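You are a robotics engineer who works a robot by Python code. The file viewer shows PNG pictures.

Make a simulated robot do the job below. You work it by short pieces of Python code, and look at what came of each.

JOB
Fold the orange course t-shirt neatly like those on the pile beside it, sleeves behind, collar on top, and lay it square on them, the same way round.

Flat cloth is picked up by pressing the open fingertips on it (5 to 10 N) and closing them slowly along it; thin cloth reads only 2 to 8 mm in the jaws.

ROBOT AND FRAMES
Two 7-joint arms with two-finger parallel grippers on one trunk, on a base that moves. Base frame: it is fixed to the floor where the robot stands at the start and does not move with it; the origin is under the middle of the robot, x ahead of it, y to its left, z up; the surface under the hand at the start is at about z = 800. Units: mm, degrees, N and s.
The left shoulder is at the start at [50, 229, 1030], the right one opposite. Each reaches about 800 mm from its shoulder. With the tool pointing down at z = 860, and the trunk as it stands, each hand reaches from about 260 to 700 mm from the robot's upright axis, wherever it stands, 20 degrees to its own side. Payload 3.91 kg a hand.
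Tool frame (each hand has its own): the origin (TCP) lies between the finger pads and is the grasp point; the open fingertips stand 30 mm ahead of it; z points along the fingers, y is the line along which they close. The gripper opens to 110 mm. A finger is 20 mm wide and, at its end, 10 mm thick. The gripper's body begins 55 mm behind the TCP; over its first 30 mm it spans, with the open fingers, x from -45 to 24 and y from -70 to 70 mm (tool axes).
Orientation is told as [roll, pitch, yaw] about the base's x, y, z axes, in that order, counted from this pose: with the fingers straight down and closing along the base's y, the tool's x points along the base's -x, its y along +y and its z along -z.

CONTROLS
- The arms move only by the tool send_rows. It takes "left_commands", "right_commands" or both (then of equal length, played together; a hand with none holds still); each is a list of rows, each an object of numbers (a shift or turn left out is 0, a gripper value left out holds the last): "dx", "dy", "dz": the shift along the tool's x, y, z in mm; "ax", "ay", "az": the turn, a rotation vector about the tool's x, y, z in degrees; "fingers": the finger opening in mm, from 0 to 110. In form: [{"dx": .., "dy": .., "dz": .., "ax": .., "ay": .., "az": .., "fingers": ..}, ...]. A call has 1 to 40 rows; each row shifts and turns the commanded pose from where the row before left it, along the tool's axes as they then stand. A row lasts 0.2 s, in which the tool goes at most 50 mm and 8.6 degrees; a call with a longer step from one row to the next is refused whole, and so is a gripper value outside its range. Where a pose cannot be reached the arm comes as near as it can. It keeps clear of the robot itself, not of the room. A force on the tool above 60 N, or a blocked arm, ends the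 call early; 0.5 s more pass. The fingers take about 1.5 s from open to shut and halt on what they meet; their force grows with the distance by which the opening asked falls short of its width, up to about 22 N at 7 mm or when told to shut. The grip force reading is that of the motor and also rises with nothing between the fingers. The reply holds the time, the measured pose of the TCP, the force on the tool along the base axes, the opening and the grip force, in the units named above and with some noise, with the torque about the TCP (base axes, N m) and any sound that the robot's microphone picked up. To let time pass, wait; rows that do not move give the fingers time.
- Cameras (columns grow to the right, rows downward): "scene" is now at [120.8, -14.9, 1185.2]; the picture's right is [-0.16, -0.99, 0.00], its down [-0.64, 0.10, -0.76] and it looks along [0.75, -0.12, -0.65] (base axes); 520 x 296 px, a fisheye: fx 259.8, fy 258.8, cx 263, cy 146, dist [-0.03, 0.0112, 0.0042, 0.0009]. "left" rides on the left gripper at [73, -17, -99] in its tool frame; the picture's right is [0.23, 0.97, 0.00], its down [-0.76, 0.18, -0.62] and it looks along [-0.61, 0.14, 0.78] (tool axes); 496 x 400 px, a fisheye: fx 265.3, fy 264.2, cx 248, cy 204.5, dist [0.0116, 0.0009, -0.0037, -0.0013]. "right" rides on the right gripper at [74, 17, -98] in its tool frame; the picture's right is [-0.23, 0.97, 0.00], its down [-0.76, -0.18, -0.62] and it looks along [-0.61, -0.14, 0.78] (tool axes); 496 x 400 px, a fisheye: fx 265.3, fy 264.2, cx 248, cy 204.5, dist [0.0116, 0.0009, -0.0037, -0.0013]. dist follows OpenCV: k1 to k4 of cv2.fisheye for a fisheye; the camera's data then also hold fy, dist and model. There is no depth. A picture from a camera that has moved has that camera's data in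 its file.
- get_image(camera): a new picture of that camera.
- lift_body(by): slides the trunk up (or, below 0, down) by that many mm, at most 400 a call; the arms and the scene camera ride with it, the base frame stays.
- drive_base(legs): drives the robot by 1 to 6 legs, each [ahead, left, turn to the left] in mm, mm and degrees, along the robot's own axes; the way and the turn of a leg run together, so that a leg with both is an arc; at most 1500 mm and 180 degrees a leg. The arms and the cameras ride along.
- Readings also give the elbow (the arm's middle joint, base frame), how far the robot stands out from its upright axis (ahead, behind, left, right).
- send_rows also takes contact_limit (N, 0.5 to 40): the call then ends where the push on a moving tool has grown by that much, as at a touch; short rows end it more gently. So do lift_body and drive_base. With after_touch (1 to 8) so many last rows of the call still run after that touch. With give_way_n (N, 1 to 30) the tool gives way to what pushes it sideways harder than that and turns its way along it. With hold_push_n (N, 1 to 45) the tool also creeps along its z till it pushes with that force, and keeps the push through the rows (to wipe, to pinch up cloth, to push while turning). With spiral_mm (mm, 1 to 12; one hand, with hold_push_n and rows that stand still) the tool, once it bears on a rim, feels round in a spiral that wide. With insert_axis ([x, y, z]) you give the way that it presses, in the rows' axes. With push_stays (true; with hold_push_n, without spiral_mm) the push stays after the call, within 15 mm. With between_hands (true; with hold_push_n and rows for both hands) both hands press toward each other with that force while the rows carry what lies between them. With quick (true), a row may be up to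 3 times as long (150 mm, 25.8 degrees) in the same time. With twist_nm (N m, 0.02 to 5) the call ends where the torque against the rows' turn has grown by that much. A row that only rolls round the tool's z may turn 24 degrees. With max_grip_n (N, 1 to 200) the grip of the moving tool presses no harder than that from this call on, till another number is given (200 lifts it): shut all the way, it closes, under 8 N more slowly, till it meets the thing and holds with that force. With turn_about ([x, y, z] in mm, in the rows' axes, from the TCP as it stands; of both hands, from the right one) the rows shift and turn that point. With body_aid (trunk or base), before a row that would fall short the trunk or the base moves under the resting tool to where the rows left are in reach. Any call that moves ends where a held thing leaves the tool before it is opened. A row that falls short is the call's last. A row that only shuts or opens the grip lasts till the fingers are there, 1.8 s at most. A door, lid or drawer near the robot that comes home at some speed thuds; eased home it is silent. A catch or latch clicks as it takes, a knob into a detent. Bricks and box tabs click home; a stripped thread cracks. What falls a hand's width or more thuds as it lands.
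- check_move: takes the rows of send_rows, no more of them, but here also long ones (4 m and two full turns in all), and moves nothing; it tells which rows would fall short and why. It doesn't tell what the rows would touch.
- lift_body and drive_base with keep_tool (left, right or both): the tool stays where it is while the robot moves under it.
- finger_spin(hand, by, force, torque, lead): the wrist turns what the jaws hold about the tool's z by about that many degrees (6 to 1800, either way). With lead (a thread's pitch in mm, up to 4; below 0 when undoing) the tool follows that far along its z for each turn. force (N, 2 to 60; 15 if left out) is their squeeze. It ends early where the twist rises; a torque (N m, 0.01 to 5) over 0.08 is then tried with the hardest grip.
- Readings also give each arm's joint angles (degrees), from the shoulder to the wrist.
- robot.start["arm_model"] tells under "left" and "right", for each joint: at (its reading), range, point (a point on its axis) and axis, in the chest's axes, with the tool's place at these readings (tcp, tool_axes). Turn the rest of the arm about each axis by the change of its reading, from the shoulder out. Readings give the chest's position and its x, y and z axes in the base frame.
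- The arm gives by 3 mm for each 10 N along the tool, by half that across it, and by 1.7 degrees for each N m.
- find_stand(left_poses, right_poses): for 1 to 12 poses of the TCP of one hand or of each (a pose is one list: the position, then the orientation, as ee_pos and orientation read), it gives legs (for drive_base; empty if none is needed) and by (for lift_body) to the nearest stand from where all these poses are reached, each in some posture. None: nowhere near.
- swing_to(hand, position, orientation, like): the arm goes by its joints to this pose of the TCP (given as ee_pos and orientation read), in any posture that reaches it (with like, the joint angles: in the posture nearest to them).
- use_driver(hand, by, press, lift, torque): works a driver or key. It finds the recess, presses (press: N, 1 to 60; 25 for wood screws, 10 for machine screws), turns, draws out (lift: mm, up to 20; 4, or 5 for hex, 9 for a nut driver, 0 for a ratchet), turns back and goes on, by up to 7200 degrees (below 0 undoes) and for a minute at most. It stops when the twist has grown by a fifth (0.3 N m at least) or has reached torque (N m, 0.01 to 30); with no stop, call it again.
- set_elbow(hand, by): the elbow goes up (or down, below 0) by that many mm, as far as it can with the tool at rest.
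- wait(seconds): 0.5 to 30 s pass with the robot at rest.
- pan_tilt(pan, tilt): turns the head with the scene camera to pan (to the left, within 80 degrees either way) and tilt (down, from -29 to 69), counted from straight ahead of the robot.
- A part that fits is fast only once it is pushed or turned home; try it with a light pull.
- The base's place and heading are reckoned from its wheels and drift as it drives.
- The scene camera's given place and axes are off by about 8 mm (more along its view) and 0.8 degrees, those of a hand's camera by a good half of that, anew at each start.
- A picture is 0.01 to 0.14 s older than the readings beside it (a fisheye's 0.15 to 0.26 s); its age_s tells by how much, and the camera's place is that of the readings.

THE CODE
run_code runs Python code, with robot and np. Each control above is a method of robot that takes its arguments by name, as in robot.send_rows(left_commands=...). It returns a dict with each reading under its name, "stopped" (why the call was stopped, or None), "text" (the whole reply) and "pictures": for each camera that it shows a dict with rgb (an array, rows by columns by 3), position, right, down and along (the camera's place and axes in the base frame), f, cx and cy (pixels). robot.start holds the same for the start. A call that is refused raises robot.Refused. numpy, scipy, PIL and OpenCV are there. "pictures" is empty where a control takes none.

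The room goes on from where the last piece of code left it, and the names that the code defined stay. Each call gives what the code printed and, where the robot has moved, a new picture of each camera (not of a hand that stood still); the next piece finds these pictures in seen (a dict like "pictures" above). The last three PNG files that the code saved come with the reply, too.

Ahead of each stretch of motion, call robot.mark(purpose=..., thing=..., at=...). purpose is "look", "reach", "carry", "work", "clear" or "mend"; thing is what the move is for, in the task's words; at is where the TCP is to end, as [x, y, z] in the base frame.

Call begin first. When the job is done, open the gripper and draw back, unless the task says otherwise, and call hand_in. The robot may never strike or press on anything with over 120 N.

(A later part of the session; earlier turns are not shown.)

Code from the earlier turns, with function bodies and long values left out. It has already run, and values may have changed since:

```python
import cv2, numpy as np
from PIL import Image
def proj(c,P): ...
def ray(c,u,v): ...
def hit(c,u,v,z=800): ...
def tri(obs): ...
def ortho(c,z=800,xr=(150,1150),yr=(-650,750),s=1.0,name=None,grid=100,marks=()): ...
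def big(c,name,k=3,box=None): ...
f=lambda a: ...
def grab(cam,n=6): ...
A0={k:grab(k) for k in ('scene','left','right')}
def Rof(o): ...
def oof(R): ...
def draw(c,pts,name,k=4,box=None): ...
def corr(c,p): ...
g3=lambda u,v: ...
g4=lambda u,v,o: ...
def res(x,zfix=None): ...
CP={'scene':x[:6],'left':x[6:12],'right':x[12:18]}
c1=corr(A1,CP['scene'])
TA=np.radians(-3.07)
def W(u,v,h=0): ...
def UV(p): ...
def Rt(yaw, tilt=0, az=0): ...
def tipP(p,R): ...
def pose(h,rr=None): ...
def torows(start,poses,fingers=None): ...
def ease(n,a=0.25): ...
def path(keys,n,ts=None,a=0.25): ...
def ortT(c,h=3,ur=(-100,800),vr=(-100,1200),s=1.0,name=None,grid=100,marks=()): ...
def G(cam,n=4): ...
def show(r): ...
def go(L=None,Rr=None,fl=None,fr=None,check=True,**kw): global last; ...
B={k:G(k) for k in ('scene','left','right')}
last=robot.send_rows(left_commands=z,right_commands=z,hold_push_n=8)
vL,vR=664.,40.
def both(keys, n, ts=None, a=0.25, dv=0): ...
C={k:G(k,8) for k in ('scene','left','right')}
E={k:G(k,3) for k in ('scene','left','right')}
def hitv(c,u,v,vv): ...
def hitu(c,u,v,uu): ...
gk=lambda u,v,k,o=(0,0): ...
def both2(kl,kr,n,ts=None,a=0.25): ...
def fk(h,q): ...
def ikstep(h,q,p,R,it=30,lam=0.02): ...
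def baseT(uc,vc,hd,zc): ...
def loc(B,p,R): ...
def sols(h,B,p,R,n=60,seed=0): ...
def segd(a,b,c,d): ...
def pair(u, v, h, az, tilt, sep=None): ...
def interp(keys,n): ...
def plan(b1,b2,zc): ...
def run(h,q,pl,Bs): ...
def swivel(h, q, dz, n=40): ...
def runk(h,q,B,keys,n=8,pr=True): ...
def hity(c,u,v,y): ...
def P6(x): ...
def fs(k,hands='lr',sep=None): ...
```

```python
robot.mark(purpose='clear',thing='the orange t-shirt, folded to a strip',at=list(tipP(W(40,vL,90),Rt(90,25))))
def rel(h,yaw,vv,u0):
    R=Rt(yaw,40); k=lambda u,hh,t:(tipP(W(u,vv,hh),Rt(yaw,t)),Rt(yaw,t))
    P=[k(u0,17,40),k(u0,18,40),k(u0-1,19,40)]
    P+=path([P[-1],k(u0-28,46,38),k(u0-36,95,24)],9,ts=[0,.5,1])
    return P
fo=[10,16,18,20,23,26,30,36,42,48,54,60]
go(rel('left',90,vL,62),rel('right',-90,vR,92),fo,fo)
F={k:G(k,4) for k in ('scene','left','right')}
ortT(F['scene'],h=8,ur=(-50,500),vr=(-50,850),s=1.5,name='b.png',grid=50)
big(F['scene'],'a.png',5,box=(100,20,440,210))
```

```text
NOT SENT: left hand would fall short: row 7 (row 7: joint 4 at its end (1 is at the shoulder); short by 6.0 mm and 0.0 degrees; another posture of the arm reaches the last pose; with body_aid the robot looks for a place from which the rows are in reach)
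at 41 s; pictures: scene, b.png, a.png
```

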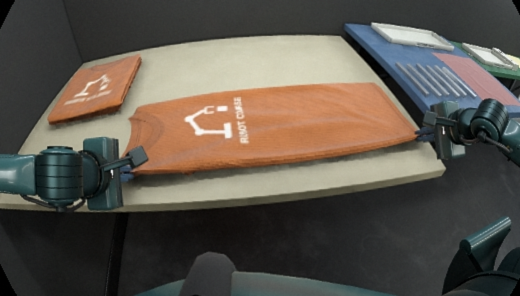

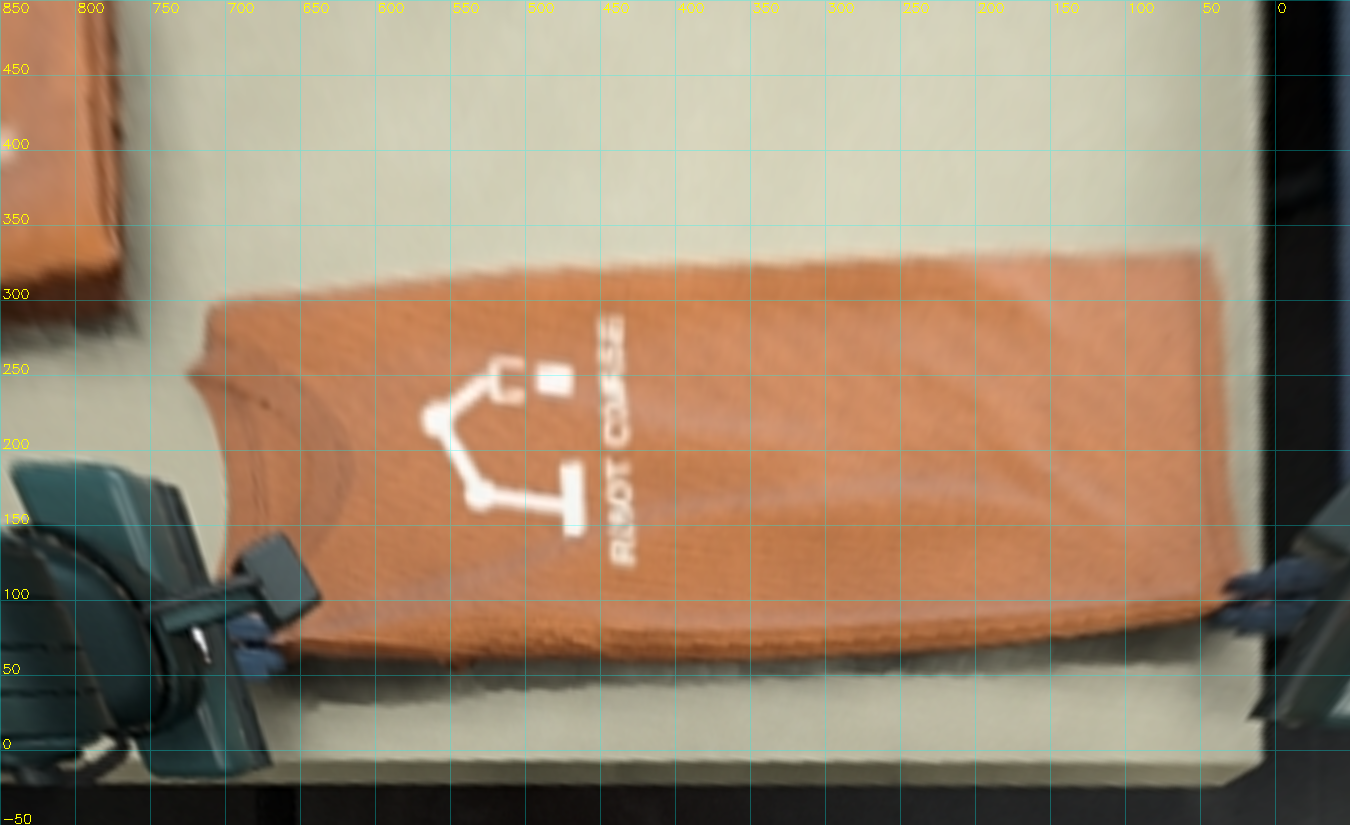

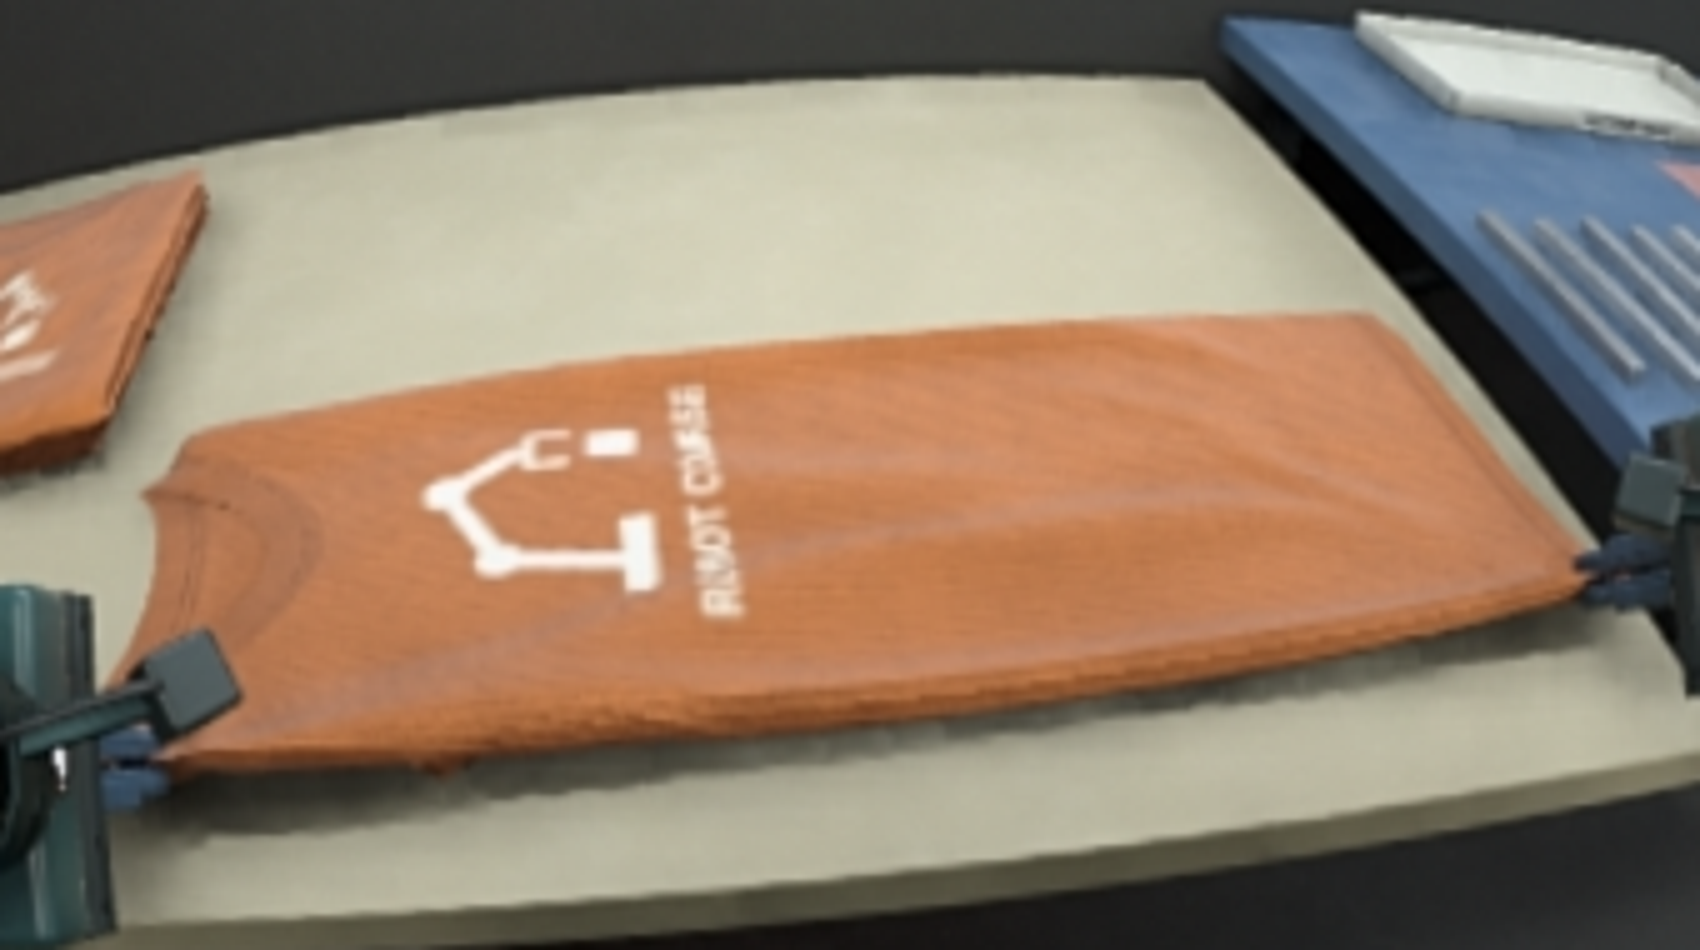

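```python
def rel(h,yaw,vv,u0):
    k=lambda u,hh,t:(tipP(W(u,vv,hh),Rt(yaw,t)),Rt(yaw,t))
    P=[k(u0,17,40),k(u0,18,40),k(u0-1,19,39.5)]
    P+=path([P[-1],k(u0-28,46,33),k(u0-36,95,22)],9,ts=[0,.5,1])
    return P
if go(rel('left',90,vL,62),rel('right',-90,vR,92),fo,fo):
    F={k:G(k,4) for k in ('scene','left','right')}
    ortT(F['scene'],h=8,ur=(-50,500),vr=(-50,850),s=1.5,name='b.png',grid=50)
    big(F['scene'],'a.png',5,box=(100,20,440,210))
```

```text
t 43.4 stopped None
left tip uvh [ 25.98 663.26  95.1 ] ori [-22.1, 0.1, 86.8] F [0.3, 0.2, 0.2] w 59.8 gf 0.1 J [126.4, 56.3, -114.1, 133.7, -92.3, 74.6, -17.0] elb [205.9, 477.0, 1134.1]
right tip uvh [55.42 39.76 94.6 ] ori [22.1, -0.2, -92.9] F [0.3, 0.5, -0.4] w 59.8 gf 0.0 J [120.0, 95.1, -104.5, 121.2, -95.2, 85.3, -60.9] elb [45.0, -538.9, 1020.9]
base [-0.7, -0.3, -0.0] out [440.0, 300.0, 540.0, 600.0] chest [-0.1, -0.1, 1029.8]
["left joints allow a turn about the tool's z of: [150.0, -190.0]", "right joints allow a turn about the tool's z of: [230.0, -110.0]"]
at 43 s; pictures: scene, right, left, b.png, a.png
```

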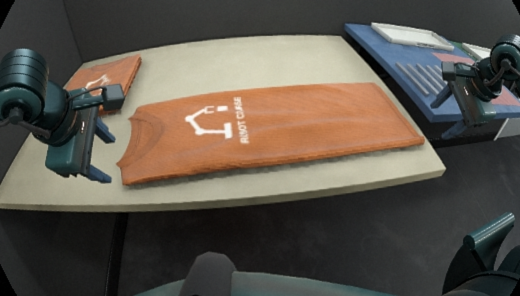

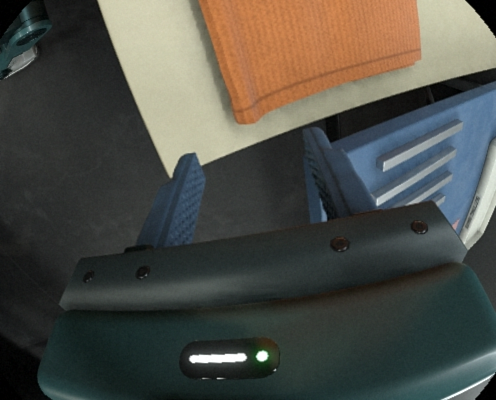

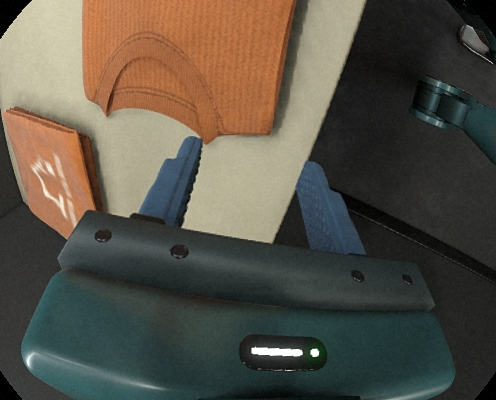

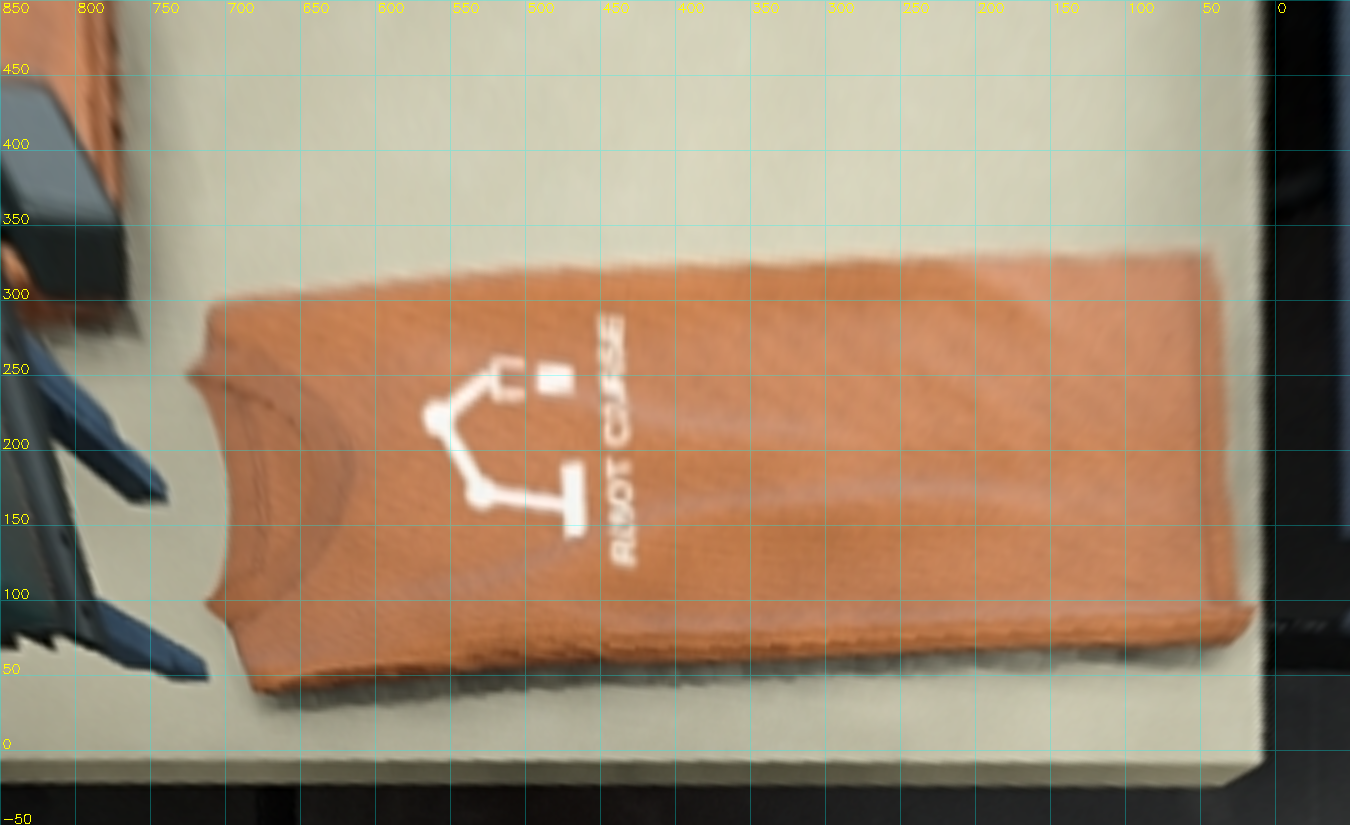

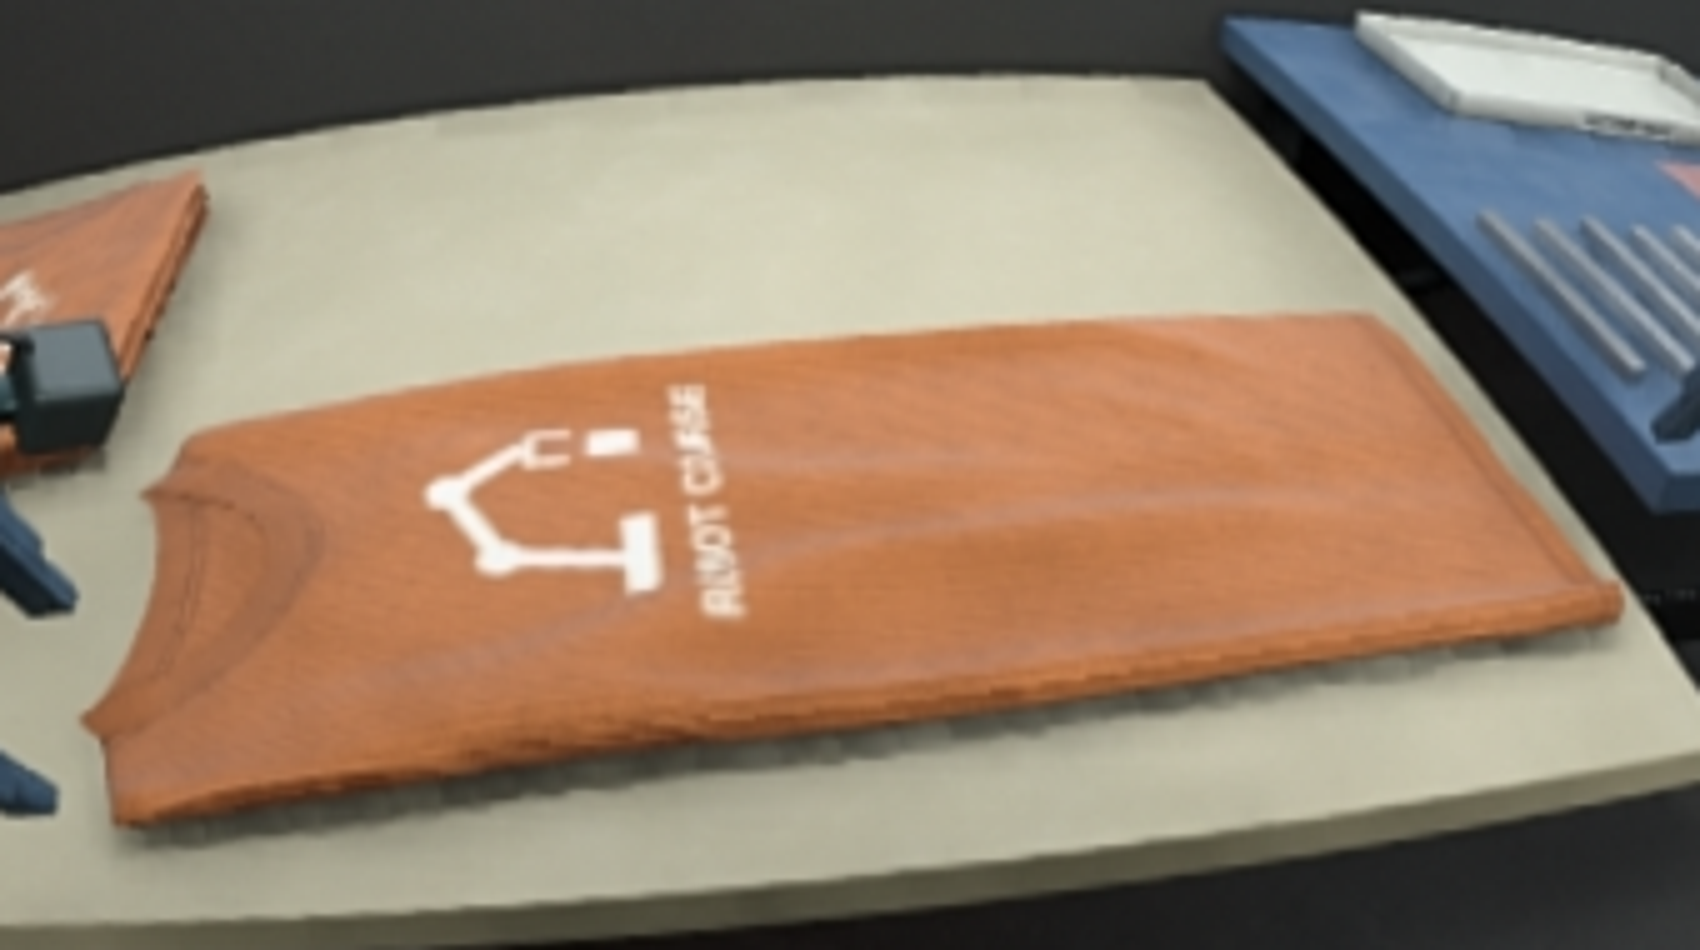

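```python
big(F['right'],'a.png',5,box=(180,0,450,160))
big(F['left'],'b.png',5,box=(60,0,330,170))
a=ortT(F['left'],h=8,ur=(0,380),vr=(560,780),s=2.5,grid=50); b=ortT(F['right'],h=8,ur=(0,380),vr=(-20,200),s=2.5,grid=50)
Image.fromarray(np.hstack([a,b])).save('c.png')
```

```text
at 43 s; pictures: a.png, b.png, c.png
```

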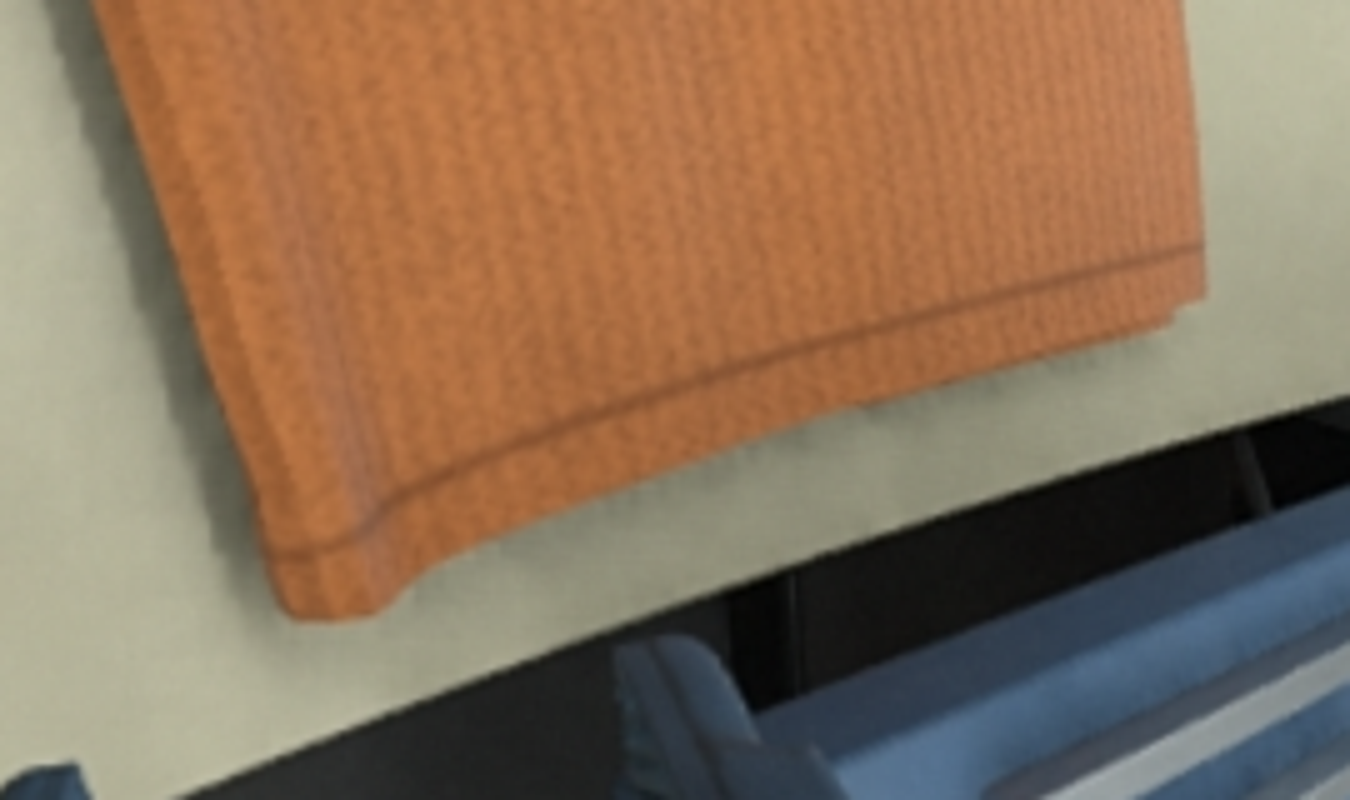

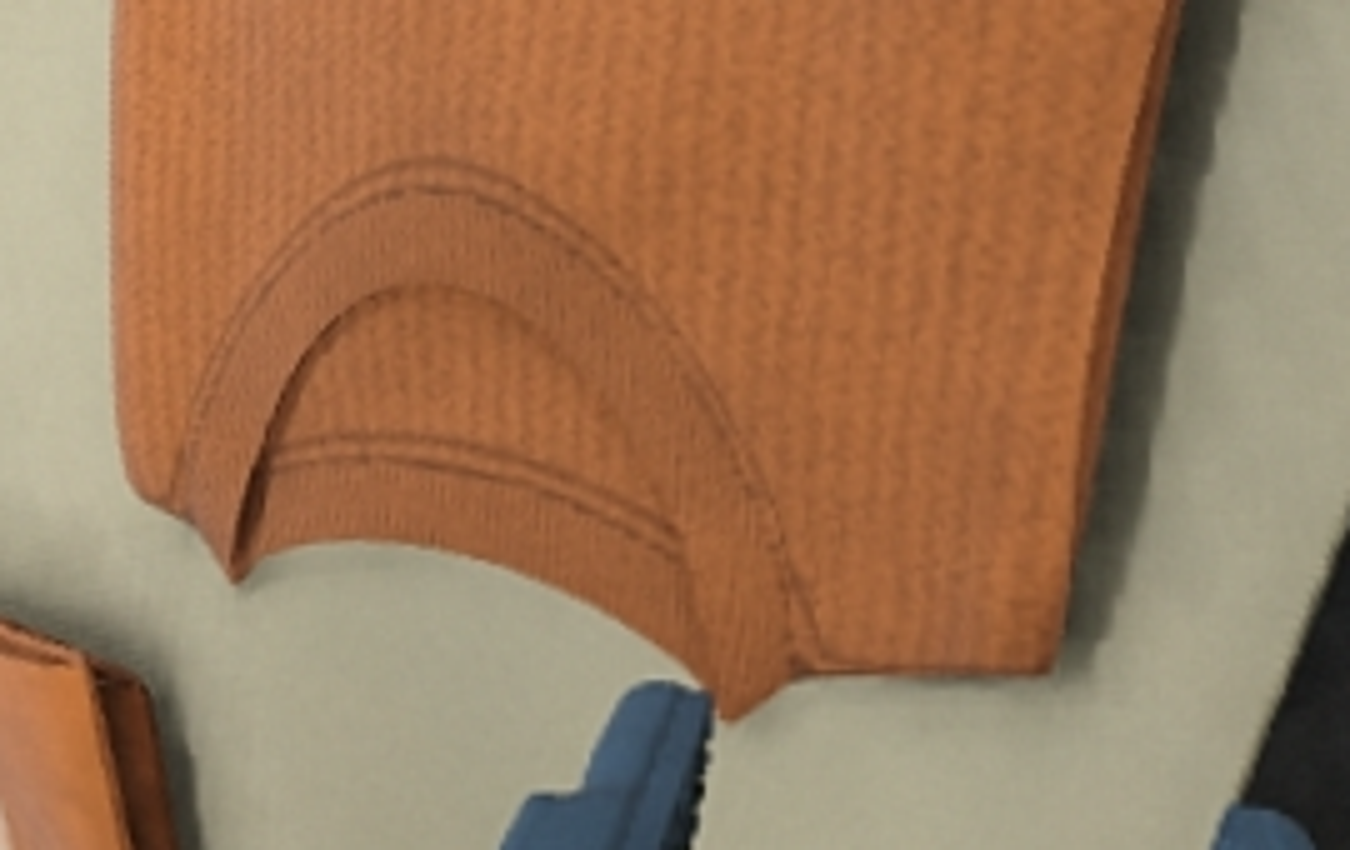

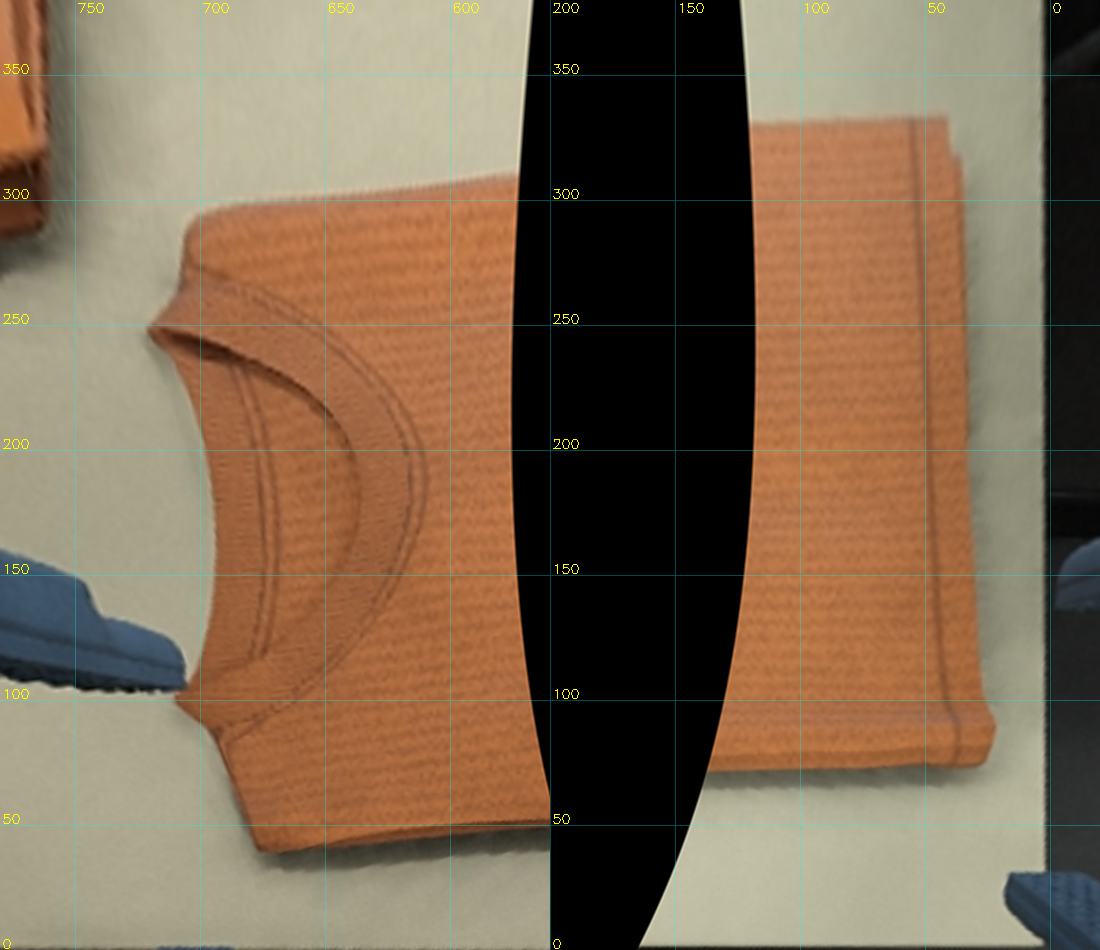

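```python
s0=corr(A0['scene'],CP['scene'])
T={'nearR':[(C['left'],*g3(664,368)),(c1,*g3(858,226)),(s0,*g3(374,372))],
'farR':[(C['left'],*g3(232,312)),(E['left'],*g3(570,225)),(c1,*g3(948,113)),(s0,*g3(431,223))],
'colR':[(C['left'],*g3(219,380)),(E['left'],*g3(553,268))],
'colL':[(C['left'],*g3(254,545)),(E['left'],*g3(547,388))],
'farL':[(C['left'],*g3(287,615)),(E['left'],*g3(555,443)),(c1,*g3(750,80))],
'nearL':[(c1,*g3(622,178)),(s0,*g3(155,405)),(corr(A0['left'],CP['left']),*g3(1212,725))],
'square':[(C['left'],*g3(482,468)),(E['left'],*g3(704,347)),(c1,*g3(819,158)),(s0,*g3(321,319))]}
for k,o in T.items():
    p,e=tri(o); print(k,UV(p),e)
```

```text
nearR [299.66 757.42  22.5 ] [array([-0.1,  1.8]), array([1.1, 0.2]), array([0. , 0.2])]
farR [614.78 789.22  26.86] [array([0.1, 2.7]), array([0.3, 1.1]), array([1.6, 0.3]), array([ 0.8, -0.2])]
colR [641.08 844.    20.12] [array([-0.2,  0.1]), array([ 0.1, -0. ])]
colL [622.66 989.89  21.02] [array([-0.2,  0.1]), array([0.1, 0. ])]
farL [ 595.48 1061.41   21.23] [array([0.2, 1.8]), array([0.1, 2. ]), array([2.7, 0.8])]
nearL [ 275.98 1017.75   26.58] [array([ 1.2, -1.2]), array([0.6, 2. ]), array([1.5, 0.6])]
square [402.91 854.7   27.55] [array([0.2, 2.3]), array([0., 1.]), array([1.3, 0.1]), array([1. , 0.2])]
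at 43 s; pictures: none, as the robot has not moved
```

```python
def leg_to(uc,vc,hd,frm=None):
    x,y,h0=frm if frm is not None else last['robot x, y, heading']
    t=W(uc,vc); th=np.radians(hd+np.degrees(TA)-h0); c,s=np.cos(np.radians(h0)),np.sin(np.radians(h0))
    d=np.array([c*(t[0]-x)+s*(t[1]-y),-s*(t[0]-x)+c*(t[1]-y)])
    V=np.eye(2) if abs(th)<1e-4 else np.array([[np.sin(th),-(1-np.cos(th))],[1-np.cos(th),np.sin(th)]])/th
    a=np.linalg.solve(V,d); return [float(a[0]),float(a[1]),float(np.degrees(th))]
robot.mark(purpose='reach',thing='the middle of the folded orange t-shirt',at=list(W(124,358,30)))
last=robot.lift_body(by=170); show(last)
lg=leg_to(-255,150,35); print(lg)
last=robot.drive_base(legs=[lg]); show(last)
x_,y_,h_=last['robot x, y, heading']; print(UV([x_,y_,800]),h_+3.07)
H1={k:G(k,4) for k in ('scene',)}
ortT(H1['scene'],h=8,ur=(-50,750),vr=(-50,1150),s=1.2,name='b.png',grid=50)
```

```text
t 46.0 stopped None
left tip uvh [ 25.69 663.15 264.  ] ori [-22.1, 0.1, 86.8] F [0.1, 0.2, 0.2] w 59.8 gf 0.2 J [127.1, 56.1, -115.3, 133.9, -92.5, 73.8, -16.7] elb [205.1, 475.9, 1307.2]
right tip uvh [ 55.32  39.65 263.9 ] ori [22.1, -0.2, -92.9] F [0.6, 0.3, -0.1] w 59.8 gf 0.1 J [125.2, 95.4, -109.6, 121.4, -95.7, 85.6, -60.9] elb [45.1, -538.9, 1189.1]
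base [-0.7, -0.3, -0.0] out [440.0, 300.0, 540.0, 600.0] chest [0.0, 0.1, 1200.7]
[4.91091801848675, -320.2107375966492, 31.93]
t 49.4 stopped None
left tip uvh [-44.02 549.7  264.7 ] ori [-22.1, 0.1, 118.1] F [0.0, 0.3, 0.2] w 59.8 gf 0.1 J [127.2, 56.1, -115.2, 133.8, -92.4, 73.9, -16.8] elb [10.9, 224.0, 1308.1]
right tip uvh [305.43  32.57 265.02] ori [22.2, -0.3, -61.6] F [0.3, 1.0, -0.2] w 59.8 gf 0.0 J [125.3, 95.3, -109.6, 121.3, -95.6, 85.7, -60.9] elb [402.9, -725.7, 1189.1]
base [80.5, -288.3, 31.3] out [440.0, 300.0, 540.0, 600.0] chest [83.6, -288.6, 1200.8]
[-266.16  163.98    0.  ] 34.37
at 49 s; pictures: scene, right, left, b.png
```

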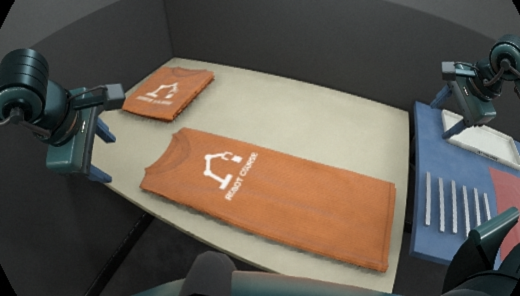

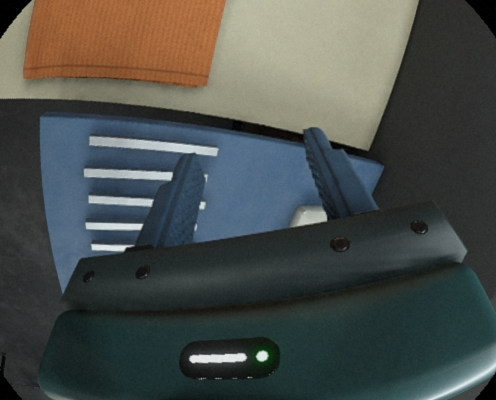

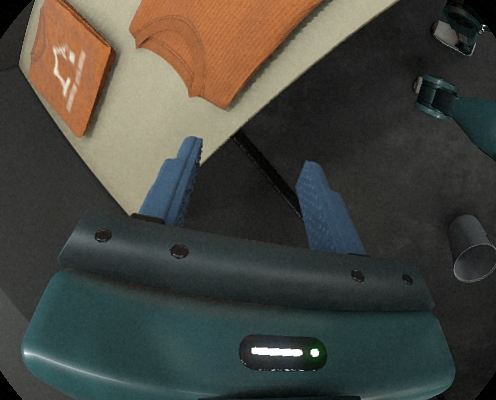

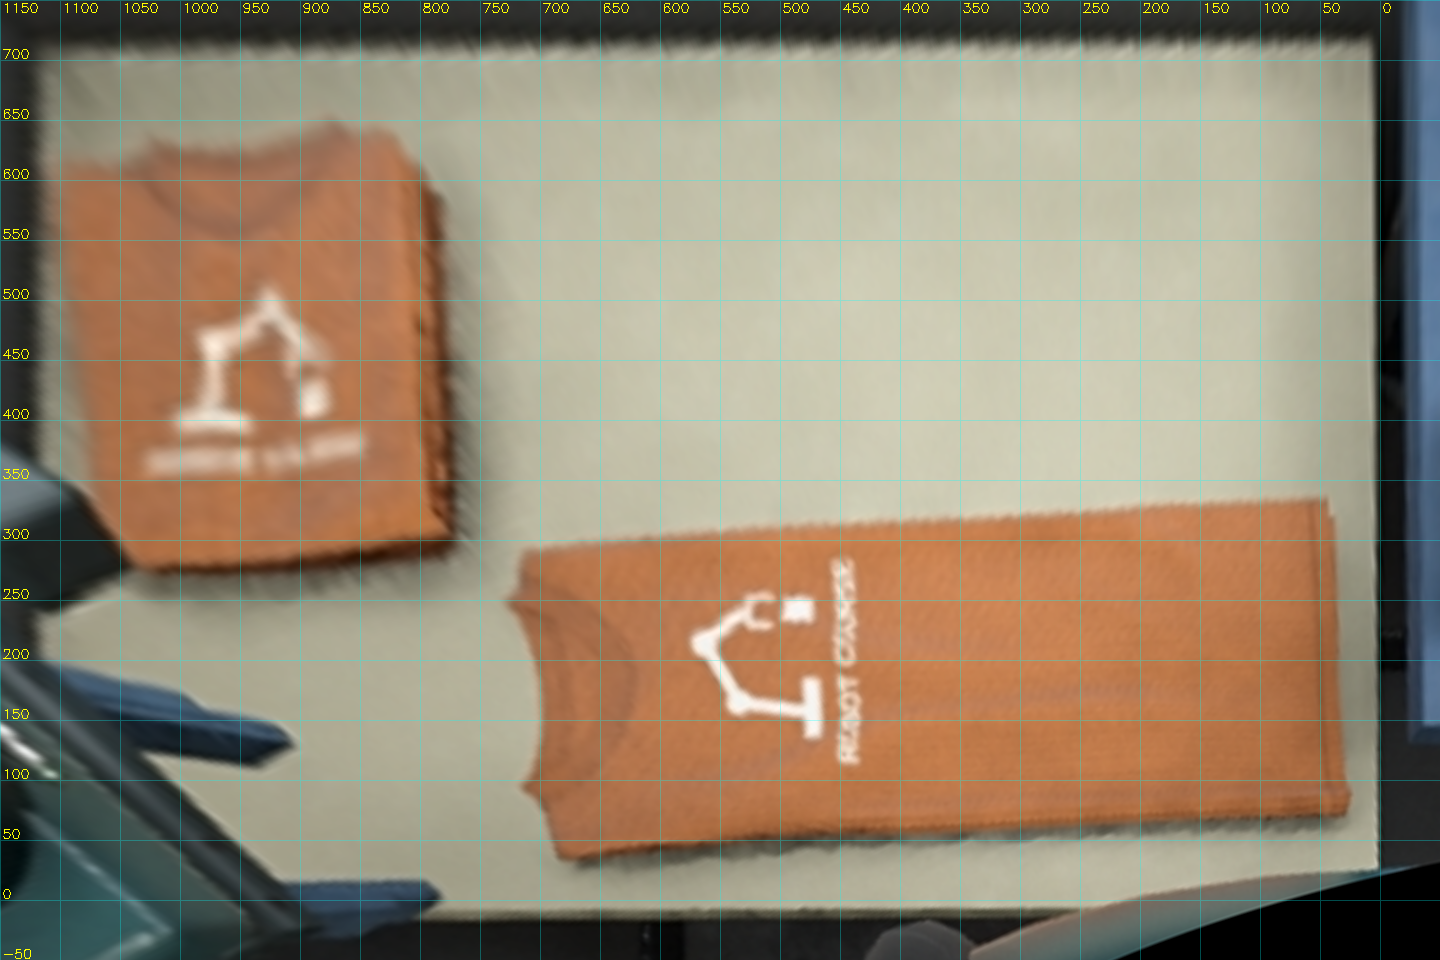

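```python
H1['left']=G('left',4); H1['right']=G('right',4)
big(H1['left'],'a.png',5,box=(330,0,496,330))
for q in ((464,228),(448,232),(480,226)): print('bin foot',UV(hit(H1['left'],*q,0)))
for z in (250,300,350): print('rim',z,UV(hit(H1['left'],474,263,z)),UV(hit(H1['left'],453,263,z)))
def Bnow(rr=None):
    rr=rr or last; return np.array(rr['chest axes']).T,np.array(rr['chest position'])
Bn=Bnow(); print(Bn)
SEP=140; UC,VC,AZ=188,361,92.8
def simrun(h,q,B,keys,n=8):
    return runk(h,q,B,keys,n)
for i,h in enumerate(('left','right')):
    ss=sols(h,Bn,*pair(UC,VC,70,AZ,0)[i],n=50)
    for q,el,m in sorted([s for s in ss if s[0][5]<0],key=lambda s:s[1][2]): print(h,q.round(),el.round(),round(m))
```

```text
bin foot [-1057.22   417.32  -800.  ]
bin foot [-1031.02   510.17  -800.  ]
bin foot [-1098.46   325.77  -800.  ]
rim 250 [-1071.78   437.91  -550.  ] [-1009.49   535.7   -550.  ]
rim 300 [-1016.93   439.62  -500.  ] [-957.93  532.25 -500.  ]
rim 350 [-962.07  441.34 -450.  ] [-906.36  528.8  -450.  ]
(array([[ 0.85, -0.52, -0.  ],
       [ 0.52,  0.85,  0.  ],
       [ 0.  , -0.  ,  1.  ]]), array([  83.6, -288.6, 1200.8]))
left [  42.   -7.  -50.   83.   30. -114.   26.] [-144.  459.  183.] 1
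left [ 63.   4. -77.  83.  62. -97.  43.] [-121.  538.  264.] 18
left [ 67.   4. -82.  83.  66. -93.  45.] [-116.  546.  281.] 22
left [ 77.   5. -94.  83.  77. -83.  48.] [-105.  556.  329.] 28
left [ 100.   -3. -123.   83.  106.  -58.   47.] [-79. 525. 443.] 20
left [ 105.   -7. -130.   83.  115.  -52.   45.] [-74. 505. 468.] 16
left [ 116.  -19. -146.   83.  142.  -40.   31.] [-67. 443. 511.] 1
right [  42.  -22.   12.   73.  -26. -111. -153.] [ 14. 214. 199.] 1
right [  50.   11.  -39.   73.   37. -108. -115.] [136. 100. 215.] 7
right [  58.   19.  -56.   73.   54.  -99. -107.] [169.  80. 252.] 16
right [  83.   24. -100.   73.   88.  -76.  -99.] [207.  77. 363.] 39
at 49 s; pictures: a.png
```

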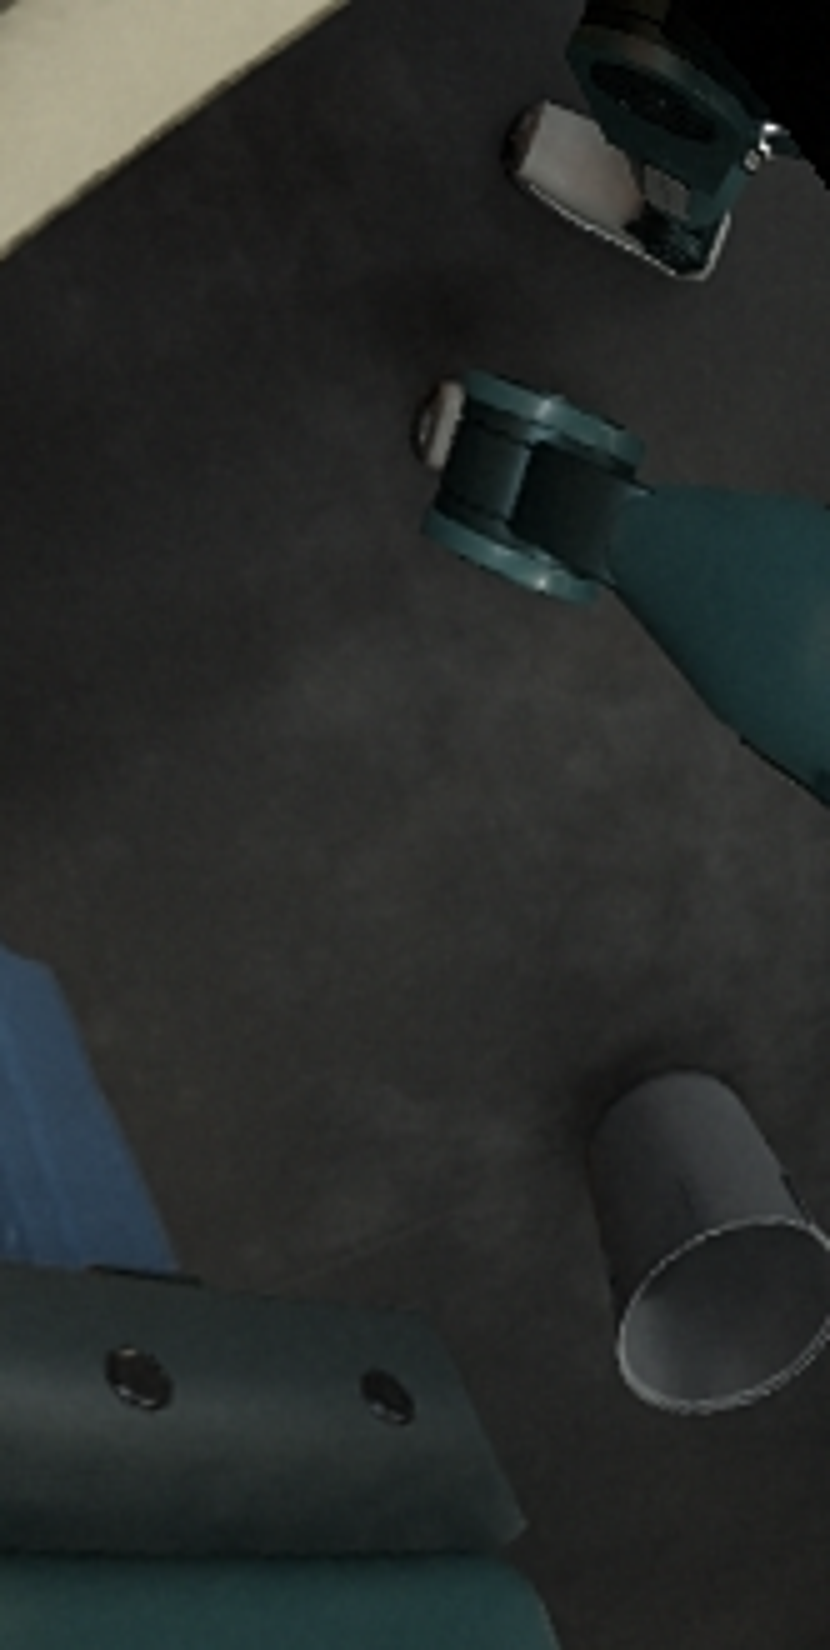

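```python
HP=80
tg={}
for i,(h,like) in enumerate((('left',[63,4,-77,83,62,-97,43]),('right',[62,20,-63,73,60,-95,-105]))):
    P=pair(UC,VC,HP,AZ,0)[i]
    q1=ikstep(h,like,*loc(Bn,*P))[0]; q0=np.array(last[h+'_joint angles']); tg[h]=(P,q1)
    print(h,q1.round())
    for s in np.linspace(0,1,11):
        p,R,pts,_=fk(h,q0+(q1-q0)*s)
        pp=[UV(Bn[0]@(p+R@np.array(o))+Bn[1]) for o in ((0,0,30),(0,70,-55),(0,-70,-55),(95,0,-99))]
        print('  ',round(s,1),pp[0].round(),'low',round(min(x[2] for x in pp)),'el',UV(Bn[0]@pts[3]+Bn[1]).round(),'z',(Bn[0]@R[:,2]).round(1))
```

```text
left [ 64.   4. -76.  84.  62. -98.  44.]
   0.0 [-44. 550. 265.] low 265 el [-363.  673.  508.] z [ 0.3  0.2 -0.9]
   0.1 [ -6. 457. 261.] low 261 el [-329.  674.  502.] z [ 0.3 -0.2 -0.9]
   0.2 [ 36. 375. 290.] low 290 el [-294.  673.  491.] z [ 0.4 -0.6 -0.7]
   0.3 [ 89. 324. 339.] low 338 el [-260.  669.  474.] z [ 0.5 -0.8 -0.4]
   0.4 [150. 313. 384.] low 339 el [-228.  662.  452.] z [ 0.6 -0.8 -0.2]
   0.5 [214. 337. 402.] low 333 el [-199.  651.  425.] z [ 0.8 -0.6 -0. ]
   0.6 [264. 379. 375.] low 313 el [-174.  636.  396.] z [ 0.9 -0.3 -0. ]
   0.7 [284. 416. 305.] low 279 el [-153.  618.  364.] z [ 1.  -0.1 -0.3]
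   0.8 [265. 426. 213.] low 213 el [-137.  595.  331.] z [ 0.8  0.1 -0.6]
   0.9 [205. 403. 128.] low 128 el [-126.  569.  299.] z [ 0.5  0.1 -0.9]
   1.0 [118. 358.  80.] low 80 el [-119.  539.  268.] z [-0. -0. -1.]
right [  63.   21.  -63.   73.   61.  -97. -104.]
   0.0 [306.  33. 265.] low 265 el [  80. -255.  390.] z [ 0.3  0.2 -0.9]
   0.1 [301. 135. 296.] low 296 el [ 107. -235.  411.] z [ 0.2  0.5 -0.8]
   0.2 [294. 228. 348.] low 348 el [ 134. -209.  425.] z [ 0.1  0.8 -0.6]
   0.3 [301. 301. 411.] low 394 el [ 159. -177.  430.] z [ 0.1  0.9 -0.3]
   0.4 [330. 351. 464.] low 433 el [ 181. -142.  426.] z [ 0.2  1.  -0. ]
   0.5 [382. 378. 485.] low 457 el [ 199. -104.  415.] z [0.4 0.9 0.2]
   0.6 [438. 390. 454.] low 439 el [211. -65. 395.] z [0.7 0.7 0.1]
   0.7 [470. 394. 372.] low 362 el [215. -27. 370.] z [ 0.8  0.6 -0.1]
   0.8 [453. 391. 258.] low 258 el [212.  10. 339.] z [ 0.8  0.4 -0.5]
   0.9 [376. 382. 148.] low 148 el [201.  44. 306.] z [ 0.5  0.2 -0.9]
   1.0 [258. 364.  80.] low 80 el [181.  75. 273.] z [-0.  0. -1.]
at 49 s; pictures: none, as the robot has not moved
```

```python
for h in ('left','right'):
    P,q1=tg[h]
    robot.mark(purpose='reach',thing='the middle of the folded orange t-shirt',at=[float(v) for v in P[0]])
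    last=robot.swing_to(hand=h,position=[float(v) for v in P[0]],orientation=[float(v) for v in oof(P[1])],like=[float(v) for v in q1]); show(last)
J={k:G(k,4) for k in ('scene','left','right')}
a=ortT(J['left'],h=8,ur=(-50,400),vr=(150,600),s=1.8,grid=50); b=ortT(J['right'],h=8,ur=(-50,400),vr=(150,600),s=1.8,grid=50)
Image.fromarray(np.hstack([a,b])).save('c.png')
big(J['scene'],'a.png',3)
```

```text
t 54.0 stopped None
left tip uvh [117.94 357.18  79.7 ] ori [-0.1, 0.0, -0.3] F [0.5, -0.4, 0.2] w 59.8 gf 0.0 J [63.0, 3.4, -75.2, 84.1, 61.5, -98.7, 43.2] elb [246.0, 76.9, 1063.1]
right tip uvh [305.84  32.13 264.92] ori [22.2, -0.2, -61.6] F [0.6, 0.6, -0.1] w 59.8 gf 0.0 J [125.4, 95.3, -109.4, 121.3, -95.5, 85.9, -60.9] elb [403.9, -725.9, 1189.1]
base [80.6, -288.5, 31.4] out [480.0, 300.0, 300.0, 600.0] chest [83.9, -289.0, 1200.0]
t 59.6 stopped None
left tip uvh [118.09 357.28  79.7 ] ori [-0.1, -0.1, -0.4] F [0.4, -0.2, 0.1] w 59.8 gf 0.0 J [62.6, 3.3, -75.0, 84.0, 61.1, -98.8, 43.0] elb [246.0, 75.9, 1063.1]
right tip uvh [258.05 364.35  80.6 ] ori [-0.2, -0.2, 179.8] F [0.1, 0.9, -0.3] w 59.8 gf 0.0 J [63.1, 21.5, -63.6, 73.3, 61.6, -96.5, -104.1] elb [523.9, -402.0, 1074.9]
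base [80.6, -288.5, 31.4] out [620.0, 300.0, 300.0, 400.0] chest [84.0, -289.2, 1200.9]
at 60 s; pictures: scene, right, left, c.png, a.png
```

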